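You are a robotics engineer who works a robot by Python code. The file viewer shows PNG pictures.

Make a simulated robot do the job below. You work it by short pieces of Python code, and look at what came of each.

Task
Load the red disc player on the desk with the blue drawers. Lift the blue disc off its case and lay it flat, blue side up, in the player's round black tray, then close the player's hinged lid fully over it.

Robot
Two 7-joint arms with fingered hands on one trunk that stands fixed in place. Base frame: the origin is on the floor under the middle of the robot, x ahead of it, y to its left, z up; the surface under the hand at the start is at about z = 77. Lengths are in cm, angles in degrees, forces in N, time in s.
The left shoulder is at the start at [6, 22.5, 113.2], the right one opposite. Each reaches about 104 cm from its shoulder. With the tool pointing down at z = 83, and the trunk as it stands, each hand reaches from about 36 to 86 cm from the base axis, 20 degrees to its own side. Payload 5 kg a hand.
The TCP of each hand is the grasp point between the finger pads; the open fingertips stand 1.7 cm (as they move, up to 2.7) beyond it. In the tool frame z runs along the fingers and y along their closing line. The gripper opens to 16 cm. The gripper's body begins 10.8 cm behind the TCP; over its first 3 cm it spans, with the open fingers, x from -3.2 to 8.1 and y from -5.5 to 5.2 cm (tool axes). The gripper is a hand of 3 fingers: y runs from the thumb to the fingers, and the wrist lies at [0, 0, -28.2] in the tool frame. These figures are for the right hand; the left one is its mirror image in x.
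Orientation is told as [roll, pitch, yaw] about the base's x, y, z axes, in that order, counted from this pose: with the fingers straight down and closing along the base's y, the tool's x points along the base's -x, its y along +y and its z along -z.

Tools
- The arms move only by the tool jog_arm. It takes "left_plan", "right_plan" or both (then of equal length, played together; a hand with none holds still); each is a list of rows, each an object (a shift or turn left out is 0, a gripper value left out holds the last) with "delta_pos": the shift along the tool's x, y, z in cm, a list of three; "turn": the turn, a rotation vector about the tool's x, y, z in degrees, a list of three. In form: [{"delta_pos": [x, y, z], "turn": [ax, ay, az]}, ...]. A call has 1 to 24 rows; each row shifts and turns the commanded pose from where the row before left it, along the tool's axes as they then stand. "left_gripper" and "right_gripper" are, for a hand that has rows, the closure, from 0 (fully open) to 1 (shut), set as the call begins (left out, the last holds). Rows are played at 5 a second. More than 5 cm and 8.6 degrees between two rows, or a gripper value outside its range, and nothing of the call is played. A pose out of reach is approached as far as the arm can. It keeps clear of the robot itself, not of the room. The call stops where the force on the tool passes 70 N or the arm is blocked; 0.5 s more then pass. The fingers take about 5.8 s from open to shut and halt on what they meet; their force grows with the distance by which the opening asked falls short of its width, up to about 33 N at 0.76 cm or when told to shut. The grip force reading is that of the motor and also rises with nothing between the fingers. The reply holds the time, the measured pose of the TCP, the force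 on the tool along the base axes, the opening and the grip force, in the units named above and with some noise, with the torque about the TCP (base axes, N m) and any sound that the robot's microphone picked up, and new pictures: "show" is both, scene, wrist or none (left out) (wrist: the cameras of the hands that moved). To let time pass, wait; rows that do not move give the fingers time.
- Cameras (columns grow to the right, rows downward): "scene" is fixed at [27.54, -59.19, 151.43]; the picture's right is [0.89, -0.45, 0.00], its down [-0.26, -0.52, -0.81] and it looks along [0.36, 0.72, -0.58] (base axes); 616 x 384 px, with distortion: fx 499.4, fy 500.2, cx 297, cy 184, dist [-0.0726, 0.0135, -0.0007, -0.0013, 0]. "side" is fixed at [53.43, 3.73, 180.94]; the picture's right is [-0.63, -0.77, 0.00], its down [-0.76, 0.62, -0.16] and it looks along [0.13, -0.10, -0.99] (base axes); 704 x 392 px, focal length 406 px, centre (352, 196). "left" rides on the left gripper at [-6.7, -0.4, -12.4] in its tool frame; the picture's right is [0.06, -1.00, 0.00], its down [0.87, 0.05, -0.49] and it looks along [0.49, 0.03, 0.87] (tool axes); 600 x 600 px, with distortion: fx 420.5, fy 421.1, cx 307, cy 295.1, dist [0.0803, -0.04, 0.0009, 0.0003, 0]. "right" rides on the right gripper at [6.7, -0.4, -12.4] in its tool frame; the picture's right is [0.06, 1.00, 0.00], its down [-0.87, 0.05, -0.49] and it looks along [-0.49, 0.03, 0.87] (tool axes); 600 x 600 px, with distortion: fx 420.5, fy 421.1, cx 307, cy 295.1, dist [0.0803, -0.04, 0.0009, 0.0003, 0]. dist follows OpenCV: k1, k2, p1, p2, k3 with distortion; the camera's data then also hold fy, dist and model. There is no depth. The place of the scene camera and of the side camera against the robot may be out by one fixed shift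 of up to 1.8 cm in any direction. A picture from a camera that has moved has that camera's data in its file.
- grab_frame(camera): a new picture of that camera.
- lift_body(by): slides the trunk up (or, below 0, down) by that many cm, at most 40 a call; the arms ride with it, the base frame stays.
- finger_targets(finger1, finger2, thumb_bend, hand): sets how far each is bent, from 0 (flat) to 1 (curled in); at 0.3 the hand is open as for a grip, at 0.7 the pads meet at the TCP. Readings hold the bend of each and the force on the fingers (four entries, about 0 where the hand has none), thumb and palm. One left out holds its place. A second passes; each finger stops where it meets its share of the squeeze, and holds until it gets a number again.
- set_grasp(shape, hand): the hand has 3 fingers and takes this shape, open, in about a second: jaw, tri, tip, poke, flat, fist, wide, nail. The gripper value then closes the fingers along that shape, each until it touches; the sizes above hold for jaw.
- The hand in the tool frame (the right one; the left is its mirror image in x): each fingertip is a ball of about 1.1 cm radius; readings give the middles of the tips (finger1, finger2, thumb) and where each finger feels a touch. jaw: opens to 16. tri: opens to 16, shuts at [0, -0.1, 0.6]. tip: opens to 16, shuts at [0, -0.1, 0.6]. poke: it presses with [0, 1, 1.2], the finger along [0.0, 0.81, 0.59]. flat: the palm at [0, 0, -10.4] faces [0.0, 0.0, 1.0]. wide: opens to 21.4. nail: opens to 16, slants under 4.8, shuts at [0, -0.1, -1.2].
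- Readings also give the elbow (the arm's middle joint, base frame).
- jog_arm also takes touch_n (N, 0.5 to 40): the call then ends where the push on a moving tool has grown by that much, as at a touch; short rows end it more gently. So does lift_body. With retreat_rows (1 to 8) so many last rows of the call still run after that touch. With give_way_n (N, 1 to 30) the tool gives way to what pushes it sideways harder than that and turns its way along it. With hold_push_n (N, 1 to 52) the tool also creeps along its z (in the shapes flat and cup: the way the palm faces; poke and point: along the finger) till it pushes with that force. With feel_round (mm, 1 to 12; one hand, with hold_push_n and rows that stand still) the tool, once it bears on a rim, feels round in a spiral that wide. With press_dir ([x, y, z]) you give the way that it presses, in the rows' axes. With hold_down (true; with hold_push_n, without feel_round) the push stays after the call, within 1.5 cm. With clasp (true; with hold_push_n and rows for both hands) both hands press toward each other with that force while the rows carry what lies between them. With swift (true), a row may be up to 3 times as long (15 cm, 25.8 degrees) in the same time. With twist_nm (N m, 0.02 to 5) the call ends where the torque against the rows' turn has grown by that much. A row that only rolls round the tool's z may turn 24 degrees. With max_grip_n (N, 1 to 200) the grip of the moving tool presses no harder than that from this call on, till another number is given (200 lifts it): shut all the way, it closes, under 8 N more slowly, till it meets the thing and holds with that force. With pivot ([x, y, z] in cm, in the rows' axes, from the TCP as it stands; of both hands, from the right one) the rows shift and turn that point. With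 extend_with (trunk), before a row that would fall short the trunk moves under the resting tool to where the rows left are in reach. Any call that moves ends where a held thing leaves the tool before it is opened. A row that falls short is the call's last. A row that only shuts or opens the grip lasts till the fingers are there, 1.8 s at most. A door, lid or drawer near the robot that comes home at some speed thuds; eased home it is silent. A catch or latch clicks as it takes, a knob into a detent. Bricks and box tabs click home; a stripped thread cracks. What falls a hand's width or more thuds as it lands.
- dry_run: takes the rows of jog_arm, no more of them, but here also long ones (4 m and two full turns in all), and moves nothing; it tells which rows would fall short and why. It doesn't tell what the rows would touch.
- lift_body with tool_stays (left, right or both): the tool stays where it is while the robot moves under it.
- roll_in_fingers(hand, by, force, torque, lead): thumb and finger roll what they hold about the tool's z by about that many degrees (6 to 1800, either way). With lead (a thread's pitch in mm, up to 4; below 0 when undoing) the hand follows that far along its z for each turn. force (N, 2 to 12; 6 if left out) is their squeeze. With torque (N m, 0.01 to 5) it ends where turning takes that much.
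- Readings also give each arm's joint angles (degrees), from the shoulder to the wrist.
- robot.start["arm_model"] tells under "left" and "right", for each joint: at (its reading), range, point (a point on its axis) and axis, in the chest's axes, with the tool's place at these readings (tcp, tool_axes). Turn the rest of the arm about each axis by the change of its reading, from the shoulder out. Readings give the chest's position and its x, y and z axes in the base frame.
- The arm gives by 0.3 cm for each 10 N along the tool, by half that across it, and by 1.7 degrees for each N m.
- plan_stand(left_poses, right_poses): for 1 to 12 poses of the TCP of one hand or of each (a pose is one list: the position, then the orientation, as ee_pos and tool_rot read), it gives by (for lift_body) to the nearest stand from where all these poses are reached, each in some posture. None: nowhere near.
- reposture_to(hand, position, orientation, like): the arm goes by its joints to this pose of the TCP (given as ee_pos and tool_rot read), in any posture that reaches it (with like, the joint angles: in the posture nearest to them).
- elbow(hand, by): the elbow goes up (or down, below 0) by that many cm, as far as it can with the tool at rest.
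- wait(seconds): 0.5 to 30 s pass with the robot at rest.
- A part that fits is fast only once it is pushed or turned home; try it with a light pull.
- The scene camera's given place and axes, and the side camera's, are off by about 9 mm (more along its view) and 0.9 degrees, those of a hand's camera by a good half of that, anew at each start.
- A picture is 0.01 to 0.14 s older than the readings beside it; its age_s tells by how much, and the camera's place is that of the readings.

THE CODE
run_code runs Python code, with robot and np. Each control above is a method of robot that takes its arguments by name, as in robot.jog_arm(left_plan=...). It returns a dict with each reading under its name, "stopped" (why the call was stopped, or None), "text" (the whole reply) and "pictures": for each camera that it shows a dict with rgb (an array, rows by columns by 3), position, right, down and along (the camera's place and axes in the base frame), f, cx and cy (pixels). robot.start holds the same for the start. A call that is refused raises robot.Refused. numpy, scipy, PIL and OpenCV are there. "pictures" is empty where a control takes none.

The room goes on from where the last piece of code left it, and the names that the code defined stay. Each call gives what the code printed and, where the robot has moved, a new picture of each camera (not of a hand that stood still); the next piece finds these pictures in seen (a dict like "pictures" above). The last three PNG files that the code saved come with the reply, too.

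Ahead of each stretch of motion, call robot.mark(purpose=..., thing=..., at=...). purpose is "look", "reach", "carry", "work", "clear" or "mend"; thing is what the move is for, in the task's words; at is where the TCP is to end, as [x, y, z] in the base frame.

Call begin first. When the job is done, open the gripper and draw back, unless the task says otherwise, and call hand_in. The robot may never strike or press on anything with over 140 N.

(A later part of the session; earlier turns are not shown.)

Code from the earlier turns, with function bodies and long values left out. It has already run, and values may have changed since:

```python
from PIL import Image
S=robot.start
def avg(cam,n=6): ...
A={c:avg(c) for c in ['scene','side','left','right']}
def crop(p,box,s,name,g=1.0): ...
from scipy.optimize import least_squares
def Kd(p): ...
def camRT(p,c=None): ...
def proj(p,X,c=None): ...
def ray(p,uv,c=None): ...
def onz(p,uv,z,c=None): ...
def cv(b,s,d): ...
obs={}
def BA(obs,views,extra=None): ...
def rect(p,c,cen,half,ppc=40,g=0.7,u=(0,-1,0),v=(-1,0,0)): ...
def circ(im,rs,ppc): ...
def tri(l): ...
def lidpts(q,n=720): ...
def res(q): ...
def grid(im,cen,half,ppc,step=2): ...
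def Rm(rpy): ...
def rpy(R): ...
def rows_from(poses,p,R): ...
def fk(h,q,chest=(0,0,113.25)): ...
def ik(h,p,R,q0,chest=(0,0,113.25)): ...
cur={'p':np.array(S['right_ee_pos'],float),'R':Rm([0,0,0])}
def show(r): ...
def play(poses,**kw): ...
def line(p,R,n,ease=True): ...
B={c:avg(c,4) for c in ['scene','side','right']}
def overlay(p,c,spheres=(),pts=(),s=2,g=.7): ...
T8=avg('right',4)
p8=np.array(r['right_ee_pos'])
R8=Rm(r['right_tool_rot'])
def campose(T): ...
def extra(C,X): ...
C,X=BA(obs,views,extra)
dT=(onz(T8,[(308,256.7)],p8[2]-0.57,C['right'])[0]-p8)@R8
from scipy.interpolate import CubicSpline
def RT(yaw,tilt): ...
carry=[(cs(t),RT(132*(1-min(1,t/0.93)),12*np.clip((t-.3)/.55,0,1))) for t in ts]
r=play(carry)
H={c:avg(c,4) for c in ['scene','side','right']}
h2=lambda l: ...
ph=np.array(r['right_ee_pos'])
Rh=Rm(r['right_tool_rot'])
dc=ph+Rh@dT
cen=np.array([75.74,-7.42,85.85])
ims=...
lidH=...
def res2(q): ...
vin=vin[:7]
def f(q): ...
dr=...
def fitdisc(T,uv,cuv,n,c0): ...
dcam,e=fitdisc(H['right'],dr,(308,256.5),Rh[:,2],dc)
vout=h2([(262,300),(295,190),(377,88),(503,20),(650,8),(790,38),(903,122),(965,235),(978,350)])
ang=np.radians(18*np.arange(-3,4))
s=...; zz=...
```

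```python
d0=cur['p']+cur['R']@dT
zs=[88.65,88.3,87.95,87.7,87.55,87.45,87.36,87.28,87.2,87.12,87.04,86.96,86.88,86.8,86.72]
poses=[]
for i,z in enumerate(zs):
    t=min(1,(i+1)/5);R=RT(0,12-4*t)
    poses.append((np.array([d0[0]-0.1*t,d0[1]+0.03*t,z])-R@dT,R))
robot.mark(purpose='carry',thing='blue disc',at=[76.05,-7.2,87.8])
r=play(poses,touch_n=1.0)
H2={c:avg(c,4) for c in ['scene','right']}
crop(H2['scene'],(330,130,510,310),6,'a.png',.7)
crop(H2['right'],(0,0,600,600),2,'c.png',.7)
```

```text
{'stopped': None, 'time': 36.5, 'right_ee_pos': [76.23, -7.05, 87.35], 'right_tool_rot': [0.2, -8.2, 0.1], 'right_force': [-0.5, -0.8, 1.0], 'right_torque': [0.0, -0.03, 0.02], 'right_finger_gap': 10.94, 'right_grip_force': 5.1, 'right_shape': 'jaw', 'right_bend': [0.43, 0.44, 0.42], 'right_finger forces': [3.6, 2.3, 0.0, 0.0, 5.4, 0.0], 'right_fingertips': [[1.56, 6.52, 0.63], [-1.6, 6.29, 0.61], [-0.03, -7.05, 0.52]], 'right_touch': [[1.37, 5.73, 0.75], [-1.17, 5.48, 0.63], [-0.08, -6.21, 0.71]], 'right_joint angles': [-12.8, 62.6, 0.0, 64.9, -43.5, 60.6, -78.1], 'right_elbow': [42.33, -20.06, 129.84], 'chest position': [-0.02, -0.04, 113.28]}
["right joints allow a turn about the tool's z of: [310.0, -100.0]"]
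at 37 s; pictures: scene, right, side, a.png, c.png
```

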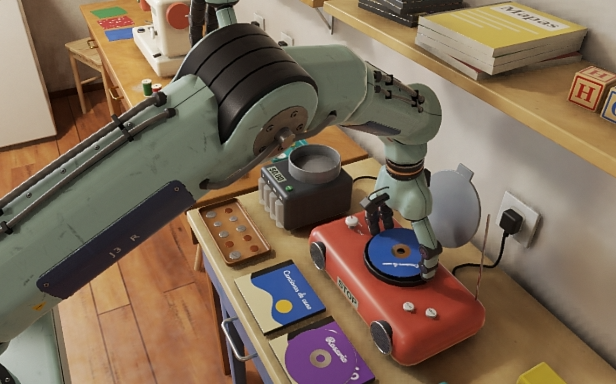

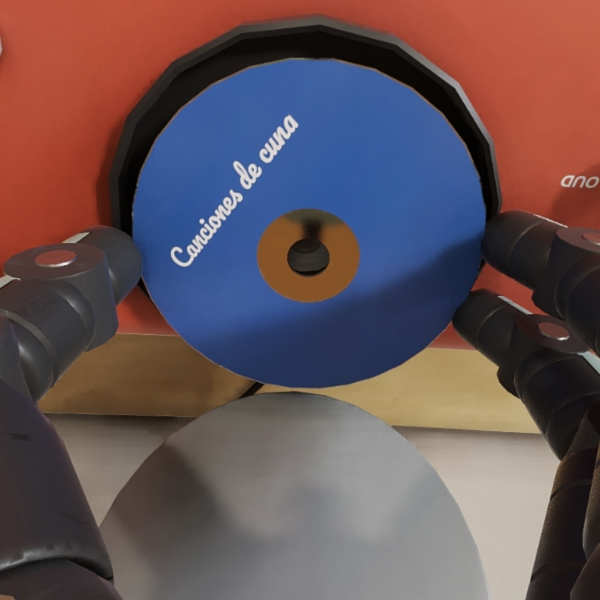

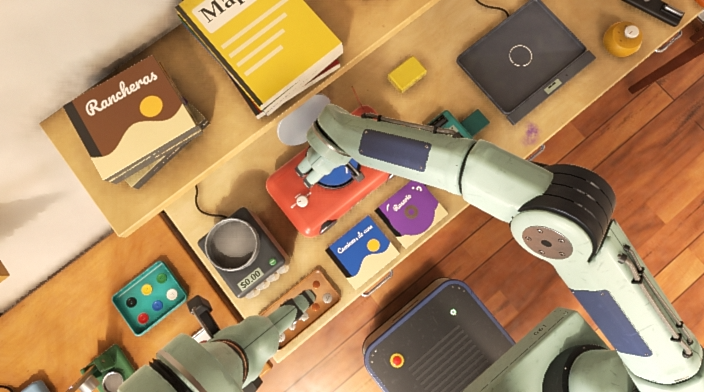

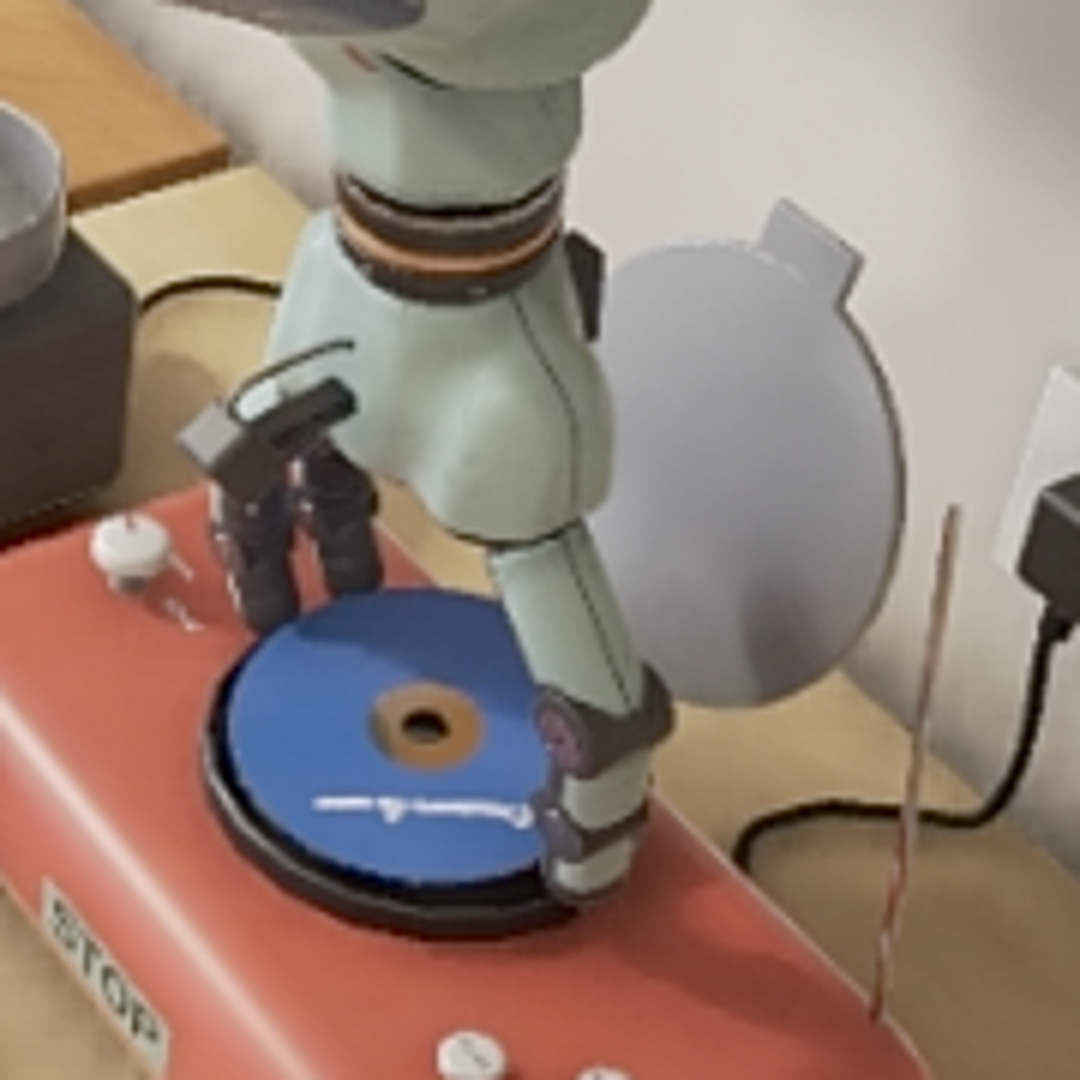

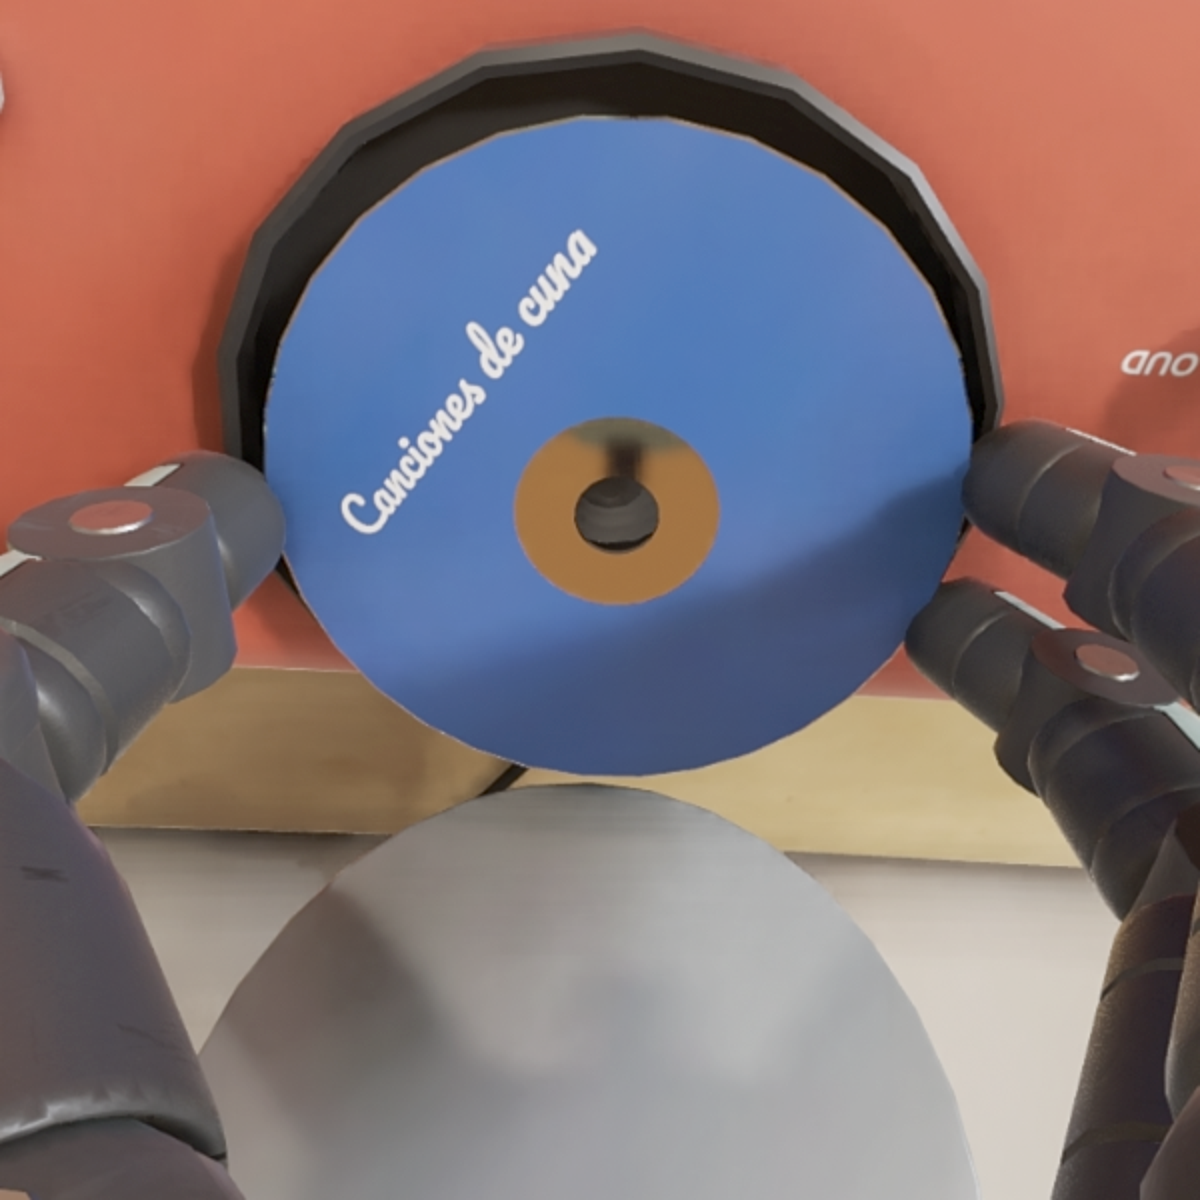

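```python
def nominal(T,p,R):
    T=dict(T);Rc=np.array([0.0634,-0.8690,-0.4908,0.998,0.0549,0.0317,-0.0007,-0.4918,0.8707]).reshape(3,3)
    T['position']=p+R@np.array([6.7,-0.4,-12.45]);M=R@Rc;T['right'],T['down'],T['along']=M.T;return T
H2r=nominal(H2['right'],cur['p'],Rm(r['right_tool_rot']))
H1r=nominal(H['right'],carry[-1][0],Rh)
vin2=h2([(270,250),(357,152),(487,67),(637,52),(790,88),(910,175),(975,295)])
for T,v in ((H1r,vin),(H2r,vin2+h2([(238,355),(985,420)]))):
  print('disc',fitdisc(T,dr,(308,256.5),(Rh if T is H1r else cur['R'])[:,2],dc))
  for zz in (85.3,85.6,85.9,86.2):
    Pn=onz(T,v,zz,C['right'])[:,:2]
    s=least_squares(lambda q:np.linalg.norm(Pn-q[:2],axis=1)-q[2],[75.7,-7.4,6.5])
    print(zz,s.x,np.abs(s.fun).max().round(2))
print('hub far edge',[onz(H2r,h2([(615,542)]),z,C['right']) for z in (84.7,85,85.3)])
print('disc from scene',[onz(H2['scene'],[(330+424/6-.5,130+726/6-.5)],z,C['scene']) for z in (86.4,86.7,87,87.3)])
print(tri([(H2r,C['right'],(308,256.5)),(H2['scene'],C['scene'],(330+424/6-.5,130+726/6-.5))]))
F=[robot.grab_frame(camera='right') for i in range(2)];print(F[0].keys())
```

```text
disc (array([75.75, -7.51, 88.97]), np.float64(0.12286204556963831))
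85.3 [76.   -7.43  6.79] 0.04
85.6 [75.83 -7.44  6.66] 0.04
85.9 [75.66 -7.45  6.53] 0.04
86.2 [75.48 -7.46  6.4 ] 0.04
disc (array([75.65, -7.48, 86.8 ]), np.float64(0.11356652518604538))
85.3 [75.85 -7.54  6.79] 0.1
85.6 [75.68 -7.55  6.65] 0.1
85.9 [75.5  -7.56  6.5 ] 0.1
86.2 [75.33 -7.57  6.36] 0.09
hub far edge [array([[77.64, -7.4 , 84.7 ]]), array([[77.44, -7.41, 85.  ]]), array([[77.24, -7.43, 85.3 ]])]
disc from scene [array([[75.96, -6.93, 86.4 ]]), array([[75.74, -7.17, 86.7 ]]), array([[75.51, -7.4 , 87.  ]]), array([[75.29, -7.64, 87.3 ]])]
(array([75.42, -7.51, 87.13]), [0.0, 0.0])
dict_keys(['stopped', 'text', 'taken', 'pictures'])
at 37 s; pictures: none, as the robot has not moved
```

```python
robot.mark(purpose='clear',thing='blue disc',at=[float(v) for v in cur['p']])
r=play([(cur['p'].copy(),cur['R'])]*3,right_gripper=0.2)
H3={c:avg(c,4) for c in ['scene','right']}
crop(H3['scene'],(330,130,510,310),6,'a.png',.7)
crop(H3['right'],(0,0,600,600),2,'c.png',.7)
```

```text
{'stopped': None, 'time': 38.3, 'right_ee_pos': [76.24, -7.05, 87.37], 'right_tool_rot': [0.2, -8.2, 0.1], 'right_force': [-0.6, 0.1, -0.5], 'right_mean force': [-0.02, -0.05, -0.19], 'right_torque': [-0.02, 0.03, 0.01], 'right_finger_gap': 12.82, 'right_grip_force': 0.0, 'right_shape': 'jaw', 'right_bend': [0.38, 0.38, 0.38], 'right_finger forces': [0.1, 0.0, 0.1, 0.0, 0.0, 0.0], 'right_fingertips': [[1.47, 7.48, 0.64], [-1.49, 7.41, 0.74], [-0.03, -7.69, 0.44]], 'right_joint angles': [-12.8, 62.5, 0.0, 64.9, -43.5, 60.6, -78.1], 'right_elbow': [42.33, -20.06, 129.84], 'chest position': [-0.02, -0.04, 113.28]}
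["right joints allow a turn about the tool's z of: [310.0, -100.0]"]
at 38 s; pictures: scene, right, side, a.png, c.png
```

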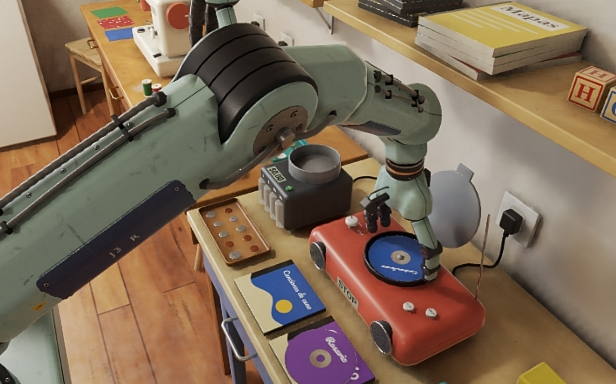

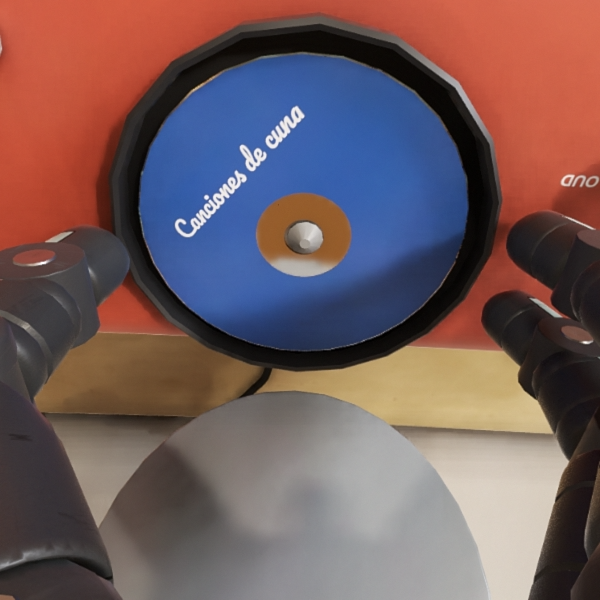

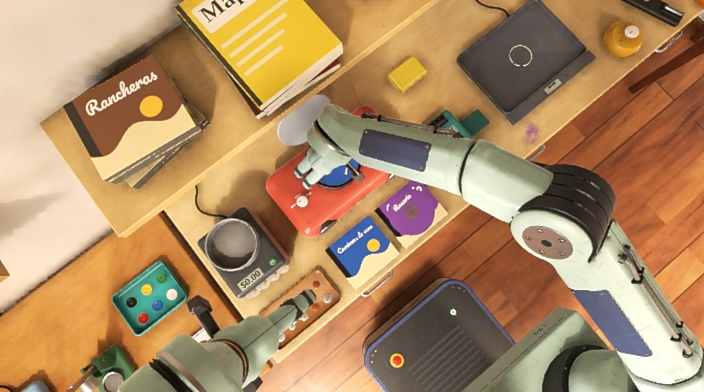

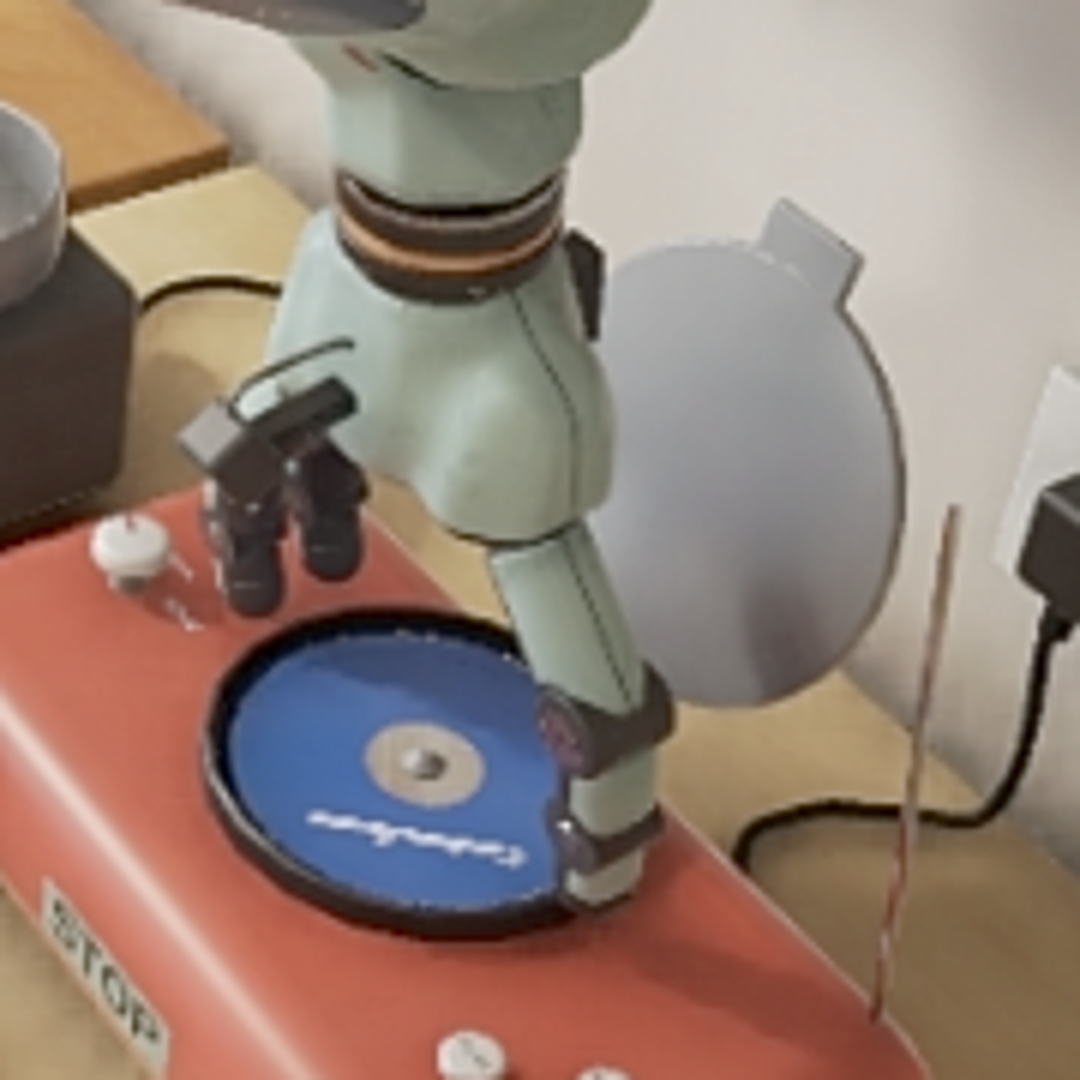

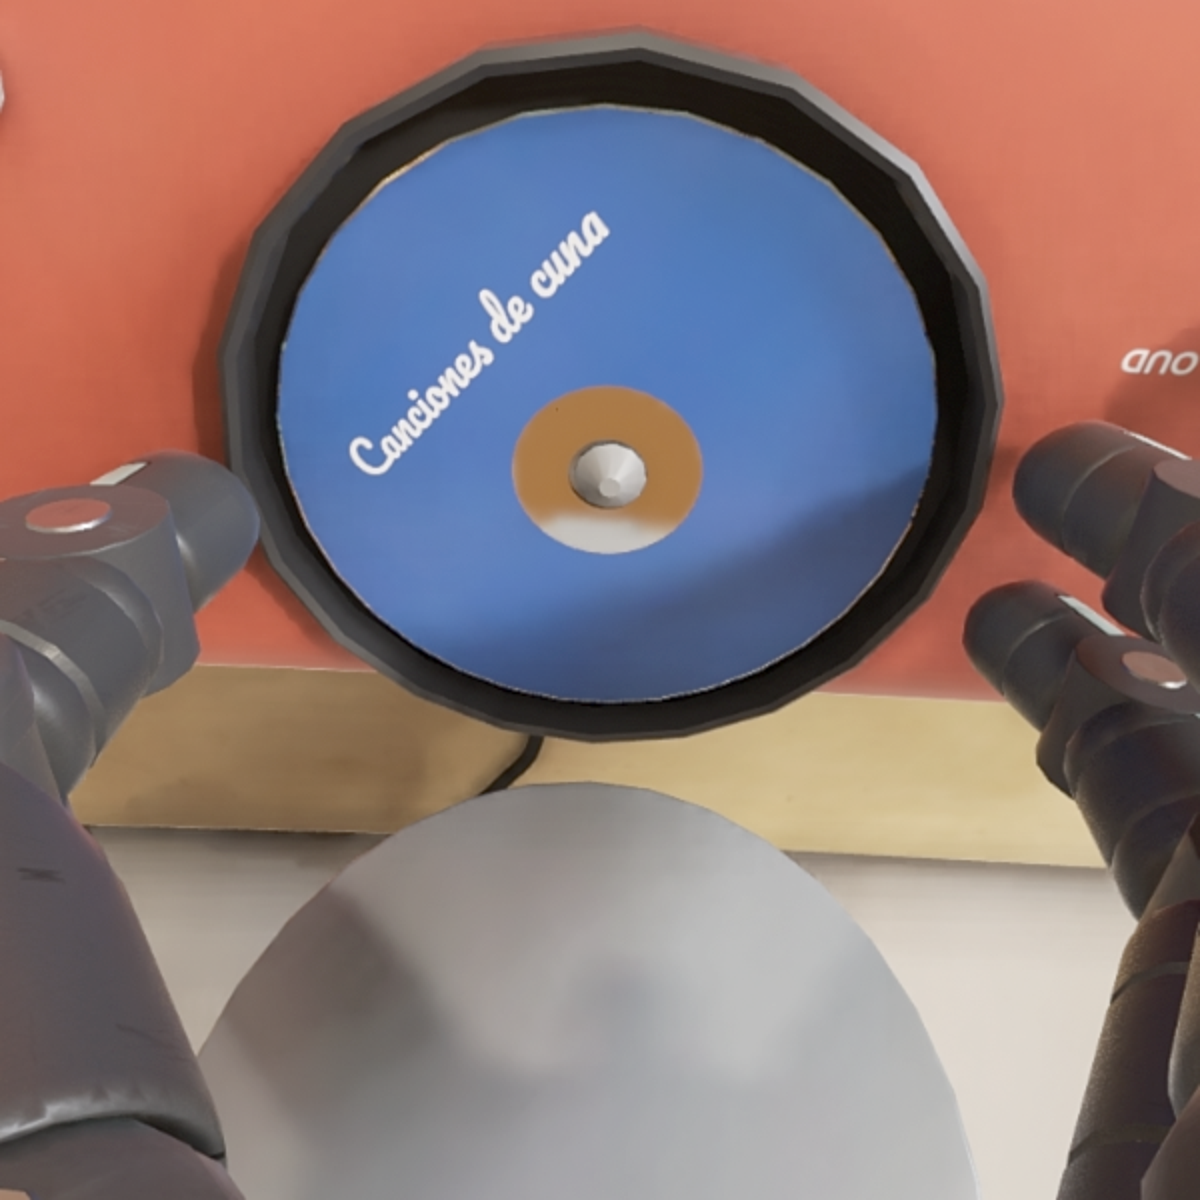

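```python
H3r=nominal(H3['right'],np.array([76.15,-7.12,87.36]),Rm(r['right_tool_rot']))
d3=h2([(603,104),(690,113),(765,143),(828,182),(880,238),(918,305),(937,390),(925,480),(880,578),(800,655),(720,688),(620,702),(520,692),(430,652),(350,588),(297,505),(278,410),(293,310),(330,237),(385,180),(450,142),(525,114)])
ro=h2([(638,30),(800,72),(920,165),(987,290),(1003,400),(980,505),(928,600),(855,668),(770,710),(685,735),(595,742),(505,727),(420,696),(340,645),(275,570),(220,358),(252,236),(343,126),(483,50)])
def fitcirc(T,uv,rad,c0):
    t,D=ray(T,uv,C['right'])
    def g(q):
        c=q[:3];n=np.r_[q[3:5],1];Pn=t+D*(((c-t)@n)/(D@n))[:,None]
        return np.linalg.norm(Pn-c,axis=1)-rad
    s=least_squares(g,np.r_[c0,0,0]);return s.x[:3],np.degrees(s.x[3:]),np.abs(s.fun).max()
print(fitcirc(H3r,d3,6.0,[75.7,-7.4,85.3]));print(fitcirc(H3r,ro,6.85,[75.7,-7.4,85.8]))
lid3=h2([(585,782),(500,790),(420,822),(340,875),(290,925),(240,990),(205,1050),(680,800),(760,835),(830,895),(900,985),(950,1085),(975,1185)])
def res3(q):
    Pn=lidpts(np.r_[q,0],12000);o=[res(np.r_[q,0])]
    for T,l in ((H1r,lidH),(H3r,lid3)):
        m=proj(T,Pn,C['right']);o.append([0.5*np.min(np.linalg.norm(m-p,axis=1)) for p in l])
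    return np.concatenate(o)
s=least_squares(res3,[85.1,-7.4,93.4,106,7.1],diff_step=1e-4,x_scale=[1,1,1,5,1]);print('lid',s.x,s.fun.round(1));LQ=s.x
th=np.radians(LQ[3]);u=np.array([-np.cos(th),0,np.sin(th)]);n=np.array([np.sin(th),0,np.cos(th)])
for k in ('scene','right'):
    t,D=ray(A[k],[obs[k][a] for a in ('tl','tr','trb')],C[k]);Pn=t+D*(((LQ[:3]-t)@n)/(D@n))[:,None];print(k,Pn.ravel(),(Pn-LQ[:3])@u)
# hinge from open centre and closed centre
for zc in (85.9,86.1,86.3):
    a=LQ[[0,2]];b=np.array([75.7,zc]);Rr=np.array([[np.cos(th),np.sin(th)],[-np.sin(th),np.cos(th)]])
    print(zc,np.linalg.solve(np.eye(2)-Rr,a-Rr@b))
q0=np.array(r['right_joint angles'])
for yaw in (90,-90):
    q=q0.copy()
    for p,R in [([75,-7.4,94],RT(yaw*.3,22)),([77,-7.4,100],RT(yaw*.7,38)),([82,-7.4,103],RT(yaw,48)),([87,-7.4,100],RT(yaw,48)),([80,-7.4,101],RT(yaw,48)),([73,-7.4,98],RT(yaw,48)),([69,-7.4,92],RT(yaw,55)),([68,-7.4,87],RT(yaw,60))]:
        q,e=ik('right',np.array(p,float),R,q);_,_,pts,axs=fk('right',q);print(yaw,p,q.round(0),round(e,2),pts[3].round(0),pts[5].round(1))
```

```text
(array([75.83, -7.64, 85.36]), array([-0.28, -1.27]), np.float64(0.09150039332659077))
(array([75.77, -7.55, 85.85]), array([0.08, 0.07]), np.float64(0.05767957096857668))
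lid [ 85.    -7.53  93.55 105.84   7.1 ] [0.5 0.  0.  0.4 0.2 0.1 0.2 0.5 0.9 0.7 0.6 0.  0.2 0.3 0.5 0.3 1.3 0.6 0.3 0.1 0.2 0.3 0.  0.2 0.1 0.2 0.6 0.3 1.3 1.7 0.9 0.5 0.8 0.1 0.1 0.3 0.2
 0.2 0.  0.7 0.1 0.4 1.2 0.8 0.8 0.4 0.5 1.  0.5 0.2 0.4 1.2 0.4 0.7 0.  0.  0.4 0.6 0.6 0.  0.7 0.  0.2 0.1 1.2]
scene [ 87.34  -5.96 101.8   87.32  -9.22 101.71  86.9   -9.19 100.23] [8.58 8.49 6.94]
right [ 87.34  -5.83 101.79  87.35  -9.13 101.83  86.89  -9.1  100.19] [8.57 8.61 6.91]
85.9 [83.24 86.21]
86.1 [83.17 86.31]
86.3 [83.09 86.41]
90 [75, -7.4, 94] [-16.  49.  -0.  86. -54.  42. -82.] 0.03 [ 38. -22. 138.] [ 64.5  -7.4 120.1]
90 [77, -7.4, 100] [-23.  43.  -8.  96. -76.  27. -87.] 0.04 [ 34. -21. 142.] [ 59.7  -7.4 122.2]
90 [82, -7.4, 103] [-27.  45. -14.  93. -95.  21. -91.] 0.04 [ 34. -19. 142.] [ 61.1  -7.4 121.9]
90 [87, -7.4, 100] [ -22.   52.  -11.   82.  -89.   22. -100.] 0.05 [ 38. -19. 138.] [ 66.1  -7.4 118.8]
90 [80, -7.4, 101] [ -23.   44.   -9.   98. -110.   26.  -81.] 0.1 [ 34. -21. 142.] [ 59.1  -7.4 119.9]
90 [73, -7.4, 98] [ -21.   41.   -3.  112. -131.   36.  -63.] 0.06 [ 33. -23. 143.] [ 52.1  -7.4 116.9]
90 [69, -7.4, 92] [ -17.   48.    0.  123. -161.   58.  -46.] 0.05 [ 37. -22. 139.] [ 45.9  -7.4 108.2]
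90 [68, -7.4, 87] [ -34.   58.  -17.  122. -162.   61.  -29.] 20.47 [ 37. -11. 137.] [ 44.4  -4.5 102.4]
-90 [75, -7.4, 94] [-24.  50. -13.  86. -38.  37. -37.] 0.07 [ 37. -18. 139.] [ 64.5  -7.4 120.1]
-90 [77, -7.4, 100] [-43.  49. -37.  96. -17.  13.  -1.] 0.06 [ 31. -12. 143.] [ 59.7  -7.4 122.2]
-90 [82, -7.4, 103] [-46.  53. -44.  93.   0.   3.  18.] 0.02 [ 32.  -9. 142.] [ 61.1  -7.4 121.9]
-90 [87, -7.4, 100] [-38.  59. -40.  82.  -0.   6.  16.] 0.01 [ 36. -10. 137.] [ 66.1  -7.4 118.9]
-90 [80, -7.4, 101] [-47.  53. -45.  98.   3.  -2.  19.] 0.02 [ 31.  -8. 142.] [ 59.1  -7.4 119.9]
-90 [73, -7.4, 98] [-54.  52. -47. 112.   8. -14.  22.] 0.02 [ 28.  -7. 143.] [ 52.1  -7.4 116.9]
-90 [69, -7.4, 92] [-55.  61. -45. 123.  21. -40.  31.] 0.04 [ 29.  -2. 139.] [ 45.9  -7.4 108.2]
-90 [68, -7.4, 87] [-52.  70. -42. 124.  30. -56.  39.] 0.03 [ 32.   1. 133.] [ 43.6  -7.4 101.1]
at 38 s; pictures: none, as the robot has not moved
```

```python
HG=np.array([83.17,-7.53,86.31])
def un(phi):
    a=np.radians(phi);return np.array([-np.cos(a),0,np.sin(a)]),np.array([np.sin(a),0,np.cos(a)])
def hook(phi,g,theta=42,s=1.5,off=0):
    R=RT(90,theta);e=R[:,1];d=R[:,2];u,n=un(phi)
    tc=HG+16.05*u+0.15*n-(1.2+off)*e+s*d
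    return tc-0.5*d+(g/2+1.2)*e,R
ph_,Rl=hook(105.84,5.5,off=0.6);print(ph_,Rl)
pre=ph_-3.2*Rl[:,2]
W=np.array([cur['p'],[75.2,-7.3,93],[76.6,-7.5,99.3],[80.4,-7.53,102.6],pre])
cs=CubicSpline([0,.27,.57,.82,1],W)
ts=np.linspace(0,1,21)[1:];ts=0.5*ts+0.5*(3*ts**2-2*ts**3)
app=[(cs(t),RT(90*np.clip((t-.07)/.8,0,1),8+34*np.clip(t/.72,0,1))) for t in ts]
def liddist(Pn,phi=105.84):
    u,n=un(phi);v=Pn-HG;a=v@u;b=v[1];c=v@n
    d1=max(0,np.hypot(a-7.46,b)-7.1);d2=np.hypot(max(0,abs(a-15)-1.05),max(0,abs(b)-1.65))
    return np.hypot(min(d1,d2),max(0,abs(c+.03)-.18))
def shelfd(Pn): return np.hypot(max(0,78.3-Pn[0]),max(0,120-Pn[2]))
q=q0.copy()
for i,(p,R) in enumerate(app):
    g=max(5.5,12.8-0.552*(i+1));q,e=ik('right',p,R,q)
    sp=[([0,-g/2-1.2,.5],1.25),([0,-g/2-1.2,-2.3],1.5),([0,-g/2-3,-5.5],1.7),([1.5,g/2+1.05,.6],1.1),([-1.5,g/2+1.05,.6],1.1),([0,0,-14],6),([0,0,-21],5),([0,0,-28.2],6),([-4.5,0,-17],2),([6.7,0,-12.4],2)]
    ant=[X['ab']+(X['at']-X['ab'])*t for t in np.linspace(0,1,20)]
    print(p,q.round(0),'lid %.1f shelf %.1f ant %.1f'%(min(liddist(p+R@c)-rr for c,rr in sp),min(shelfd(p+R@c)-rr for c,rr in sp),min(np.linalg.norm(p+R@c-a)-rr for c,rr in sp for a in ant)))
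arc=[hook(f_,2.2) for f_ in (100,85,70,55,40,25,10,0)]
print(robot.dry_run(right_plan=rows_from(app[1::2]+[(ph_,Rl)]+arc,cur['p'],cur['R']))['text'])
for p,R in [(ph_,Rl)]+arc:
    q,e=ik('right',p,R,q);print(p,q.round(0),round(e,2),min(shelfd(p+R@c)-rr for c,rr in sp))
print(max(np.linalg.norm(w['turn']) for w in rows_from(app,cur['p'],cur['R'])))
```

```text
[86.77 -7.53 99.53] [[-0.   -0.74  0.67]
 [-1.    0.    0.  ]
 [-0.   -0.67 -0.74]]
[75.88 -7.18 87.9 ] [-13.  61.  -0.  68. -44.  58. -76.] lid 5.7 shelf 2.2 ant 6.0
[75.71 -7.19 88.6 ] [-14.  59.  -1.  71. -44.  55. -74.] lid 5.6 shelf 2.8 ant 6.3
[75.54 -7.2  89.44] [-14.  57.  -1.  74. -45.  52. -74.] lid 6.1 shelf 3.6 ant 6.2
[75.38 -7.22 90.43] [-15.  55.  -1.  77. -47.  49. -76.] lid 6.1 shelf 4.6 ant 6.0
[75.26 -7.25 91.53] [-15.  53.  -1.  80. -49.  46. -78.] lid 6.0 shelf 5.7 ant 5.8
[75.2  -7.29 92.74] [-16.  51.  -1.  83. -52.  43. -80.] lid 5.9 shelf 6.9 ant 5.7
[75.23 -7.33 94.01] [-17.  49.  -1.  86. -54.  40. -82.] lid 5.9 shelf 8.1 ant 5.7
[75.35 -7.38 95.33] [-18.  47.  -2.  89. -57.  38. -84.] lid 5.9 shelf 8.4 ant 5.8
[75.6  -7.43 96.65] [-19.  46.  -3.  91. -61.  35. -86.] lid 5.9 shelf 8.4 ant 6.4
[75.99 -7.47 97.94] [-20.  44.  -4.  93. -65.  32. -87.] lid 5.8 shelf 8.0 ant 7.2
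[76.52 -7.5  99.16] [-22.  43.  -6.  94. -69.  30. -89.] lid 5.7 shelf 7.5 ant 7.4
[ 77.21  -7.52 100.27] [-23.  43.  -8.  95. -73.  28. -90.] lid 5.4 shelf 6.9 ant 7.9
[ 78.03  -7.53 101.22] [-25.  43. -10.  95. -78.  25. -90.] lid 5.1 shelf 6.4 ant 8.5
[ 78.95  -7.53 101.96] [-25.  43. -11.  95. -80.  25. -94.] lid 4.5 shelf 5.6 ant 9.1
[ 79.95  -7.53 102.46] [ -23.   43.   -9.   92.  -79.   26. -104.] lid 3.8 shelf 4.5 ant 9.8
[ 80.98  -7.53 102.71] [ -22.   44.   -7.   90.  -77.   28. -113.] lid 3.2 shelf 3.6 ant 9.3
[ 82.01  -7.53 102.73] [ -21.   45.   -5.   88.  -76.   29. -118.] lid 2.6 shelf 2.9 ant 8.8
[ 82.99  -7.53 102.56] [ -20.   46.   -4.   85.  -75.   29. -120.] lid 2.0 shelf 2.5 ant 8.7
[ 83.87  -7.53 102.26] [ -19.   48.   -4.   83.  -74.   30. -122.] lid 1.5 shelf 2.3 ant 8.6
[ 84.63  -7.53 101.91] [ -18.   49.   -3.   81.  -74.   30. -123.] lid 1.2 shelf 2.3 ant 8.7
every row is in reach
right fingertips at the last pose, as now bent (base frame): [[61.9, -9.0, 79.5], [62.0, -6.0, 79.5], [73.0, -7.5, 89.8]]
[86.77 -7.53 99.53] [ -16.   53.   -2.   77.  -73.   30. -125.] 0.01 2.4076721079152676
[ 85.96  -7.53 100.61] [ -17.   51.   -3.   78.  -73.   30. -125.] 0.0 2.430419878599716
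[ 81.77  -7.53 100.83] [ -21.   46.   -7.   89.  -79.   26. -113.] 0.04 4.56176386270635
[77.67 -7.53 99.96] [-25.  43. -11.  98. -90.  24. -98.] 0.07 7.880344572646351
[73.94 -7.53 98.06] [ -25.   41.  -10.  106. -106.   26.  -81.] 0.08 11.929624817487127
[70.82 -7.53 95.26] [ -23.   41.   -6.  113. -122.   30.  -68.] 0.05 16.117759399896716
[68.54 -7.53 91.75] [ -20.   44.   -2.  117. -134.   36.  -59.] 0.03 20.161142322531894
[67.24 -7.53 87.77] [ -17.   48.   -0.  119. -143.   41.  -53.] 0.02 23.896462358079113
[66.97 -7.53 84.98] [ -15.   51.    0.  119. -148.   44.  -50.] 0.01 26.159556439051435
7.609596641721012
at 38 s; pictures: scene, side
```

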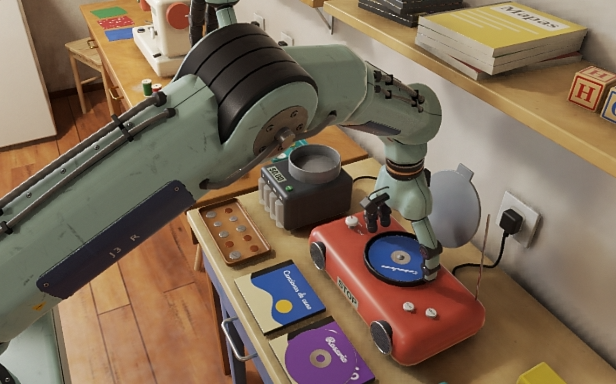

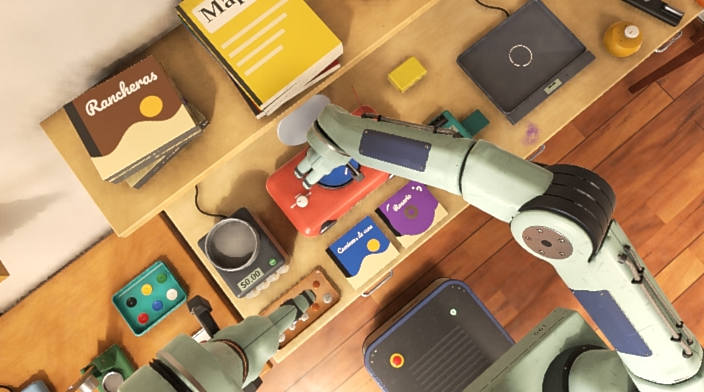

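```python
ph_,Rl=hook(105.84,6.0,theta=45,off=0.6)
pre=ph_-3.0*Rl[:,2]
W=np.array([cur['p'],[75.2,-7.3,93],[76.6,-7.5,99],[80.2,-7.53,102.0],pre])
cs=CubicSpline([0,.27,.57,.82,1],W)
app=[(cs(t),RT(90*np.clip((t-.07)/.8,0,1),8+37*np.clip(t/.76,0,1))) for t in ts]
robot.mark(purpose='reach',thing="player's hinged lid",at=[float(v) for v in ph_])
r=play(app,right_gripper=1-6/16)
L1={c:avg(c,4) for c in ['scene','side','right']}
def lidoutline(phi):
    u,n=un(phi);y=np.array([0,1.,0]);o=HG-0.21*n
    return [o+7.46*u+7.1*(np.cos(a)*u+np.sin(a)*y) for a in np.linspace(0,6.28,72)]+[o+16.05*u+b*y for b in np.linspace(-1.65,1.65,9)]
def tipsb(r): return np.array(r['right_ee_pos'])+np.array(r['right_fingertips'])@Rm(r['right_tool_rot']).T
L1r=nominal(L1['right'],(cur['p']+np.array(r['right_ee_pos']))/2,Rm(r['right_tool_rot']))
Image.fromarray(overlay(L1r,C['right'],[(t,1.1) for t in tipsb(r)],lidoutline(105.84))).save('a.png')
crop(L1['scene'],(330,70,530,310),5,'b.png',.8)
```

```text
{'stopped': None, 'time': 42.8, 'right_ee_pos': [84.57, -7.46, 101.46], 'right_tool_rot': [-44.8, -0.3, 90.4], 'right_force': [-0.2, -0.5, -0.9], 'right_torque': [0.01, 0.0, 0.01], 'right_finger_gap': 6.05, 'right_grip_force': 0.0, 'right_shape': 'jaw', 'right_bend': [0.55, 0.55, 0.55], 'right_finger forces': [0.1, 0.0, 0.0, 0.0, 0.1, 0.1], 'right_fingertips': [[1.49, 3.98, 0.6], [-1.48, 4.01, 0.68], [-0.03, -4.2, 0.53]], 'right_joint angles': [-22.2, 48.7, -10.0, 84.6, -78.0, 23.4, -112.2], 'right_elbow': [36.54, -19.27, 139.07], 'chest position': [-0.03, -0.04, 113.28]}
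["right joints allow a turn about the tool's z of: [360.0, -60.0]"]
at 43 s; pictures: scene, right, side, a.png, b.png
```

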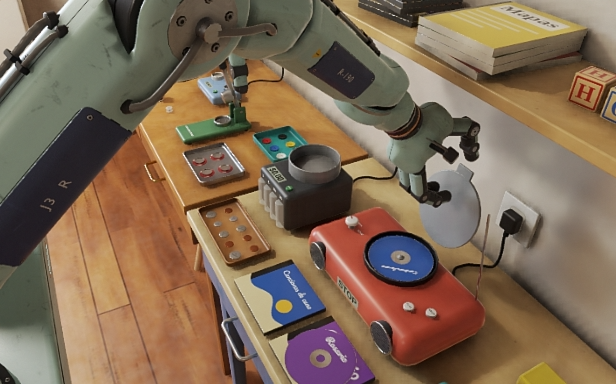

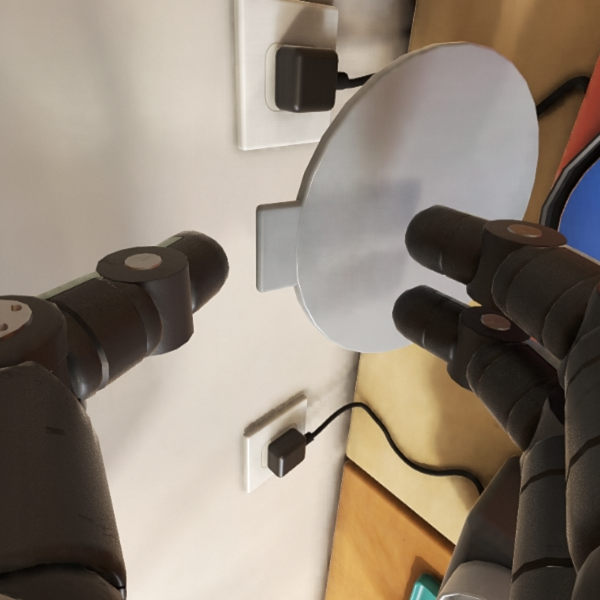

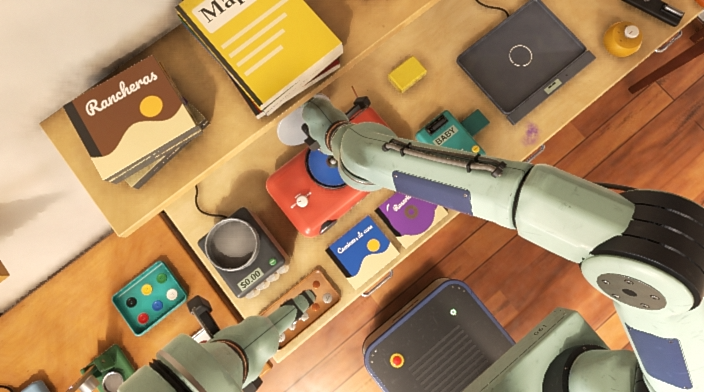

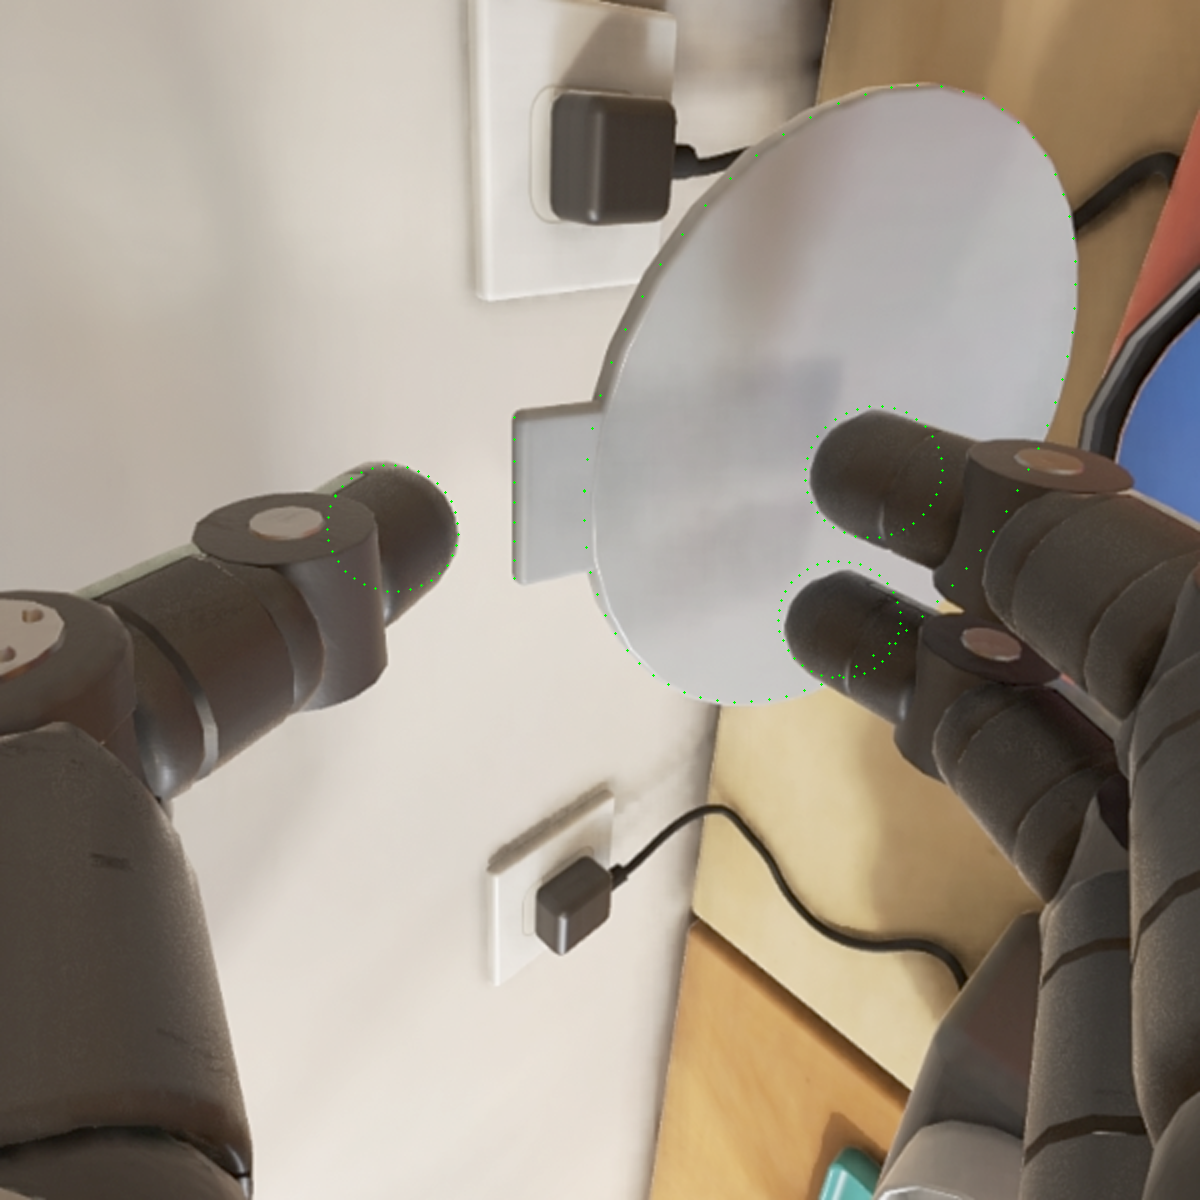

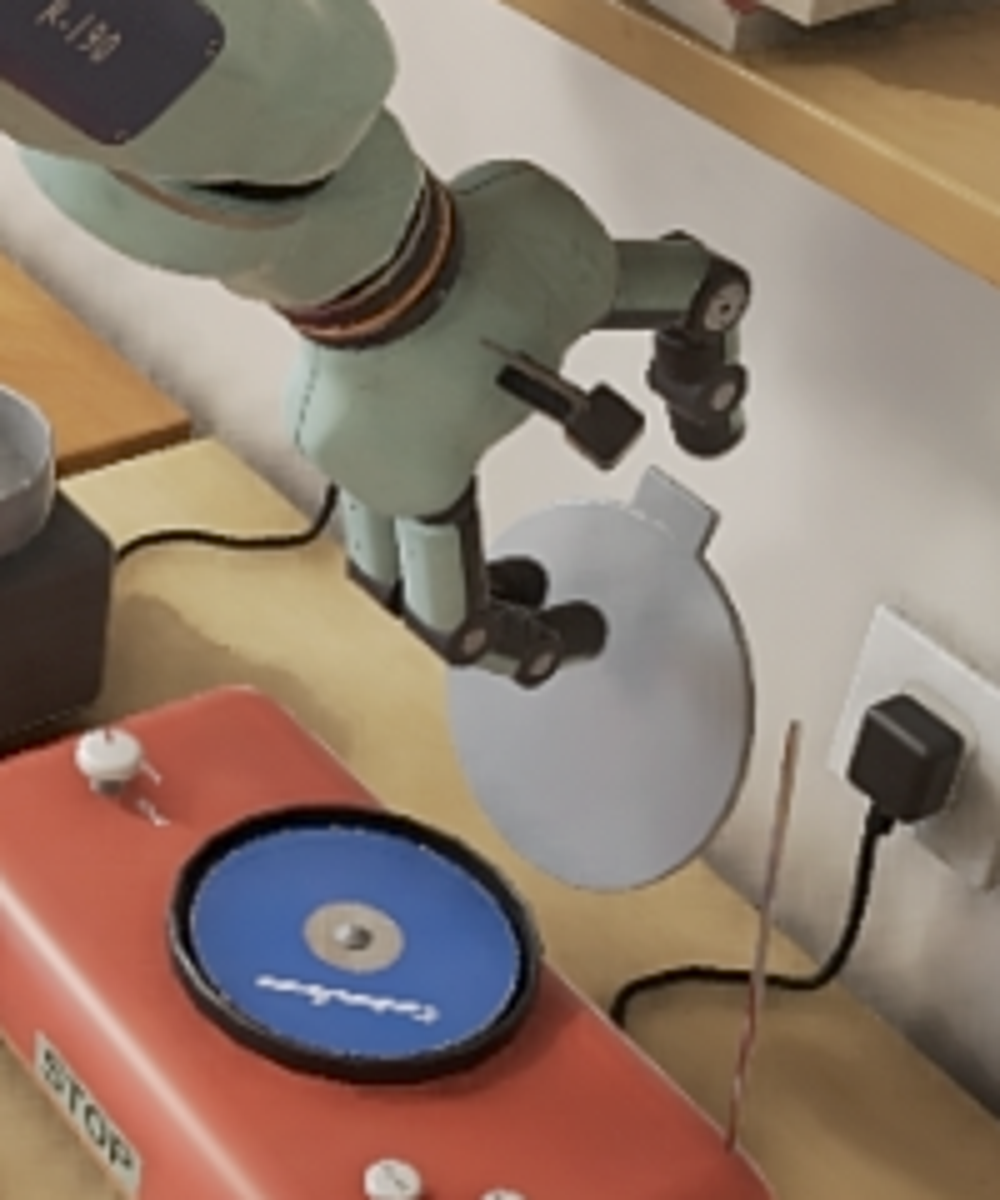

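```python
robot.mark(purpose='work',thing="player's hinged lid",at=[69,-7.5,87.5])
poses=[(ph_-k*Rl[:,2],Rl) for k in (2.5,2,1.5,1,.5)]+[hook(105.84,6,45,off=0.45,s=1.4)]+[hook(f_,6,45) for f_ in (105.5,103.8,102,100.2,98.4,96.6,95)]
r=play(poses,touch_n=5)
def lidcheck(r,phi):
    L={c:avg(c,3) for c in ['scene','right']}
    Lr=nominal(L['right'],(cur['p']+np.array(r['right_ee_pos']))/2,Rm(r['right_tool_rot']))
    Image.fromarray(overlay(Lr,C['right'],[],lidoutline(phi))).save('a.png')
    im=overlay(L['scene'],C['scene'],[],lidoutline(phi),s=5,g=.8);Image.fromarray(im[550:1650,1500:2600]).save('b.png')
    return L,Lr
L2,L2r=lidcheck(r,95)
```

```text
{'stopped': None, 'time': 45.8, 'right_ee_pos': [83.28, -7.5, 99.47], 'right_tool_rot': [-44.9, -0.5, 90.2], 'right_force': [0.6, 0.1, 0.1], 'right_torque': [0.02, 0.02, 0.03], 'right_finger_gap': 6.01, 'right_grip_force': 0.0, 'right_shape': 'jaw', 'right_bend': [0.55, 0.55, 0.55], 'right_finger forces': [0.0, 0.0, 0.1, 0.0, 0.3, 0.0], 'right_fingertips': [[1.49, 3.98, 0.6], [-1.48, 4.01, 0.68], [-0.03, -4.2, 0.53]], 'right_touch': [None, None, [-0.03, -3.21, -0.25]], 'right_joint angles': [-25.3, 49.3, -15.0, 88.2, -83.3, 19.1, -101.6], 'right_elbow': [36.13, -17.86, 139.52], 'chest position': [-0.03, -0.04, 113.28]}
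["right joints allow a turn about the tool's z of: [360.0, -70.0]"]
at 46 s; pictures: scene, right, side, a.png, b.png
```

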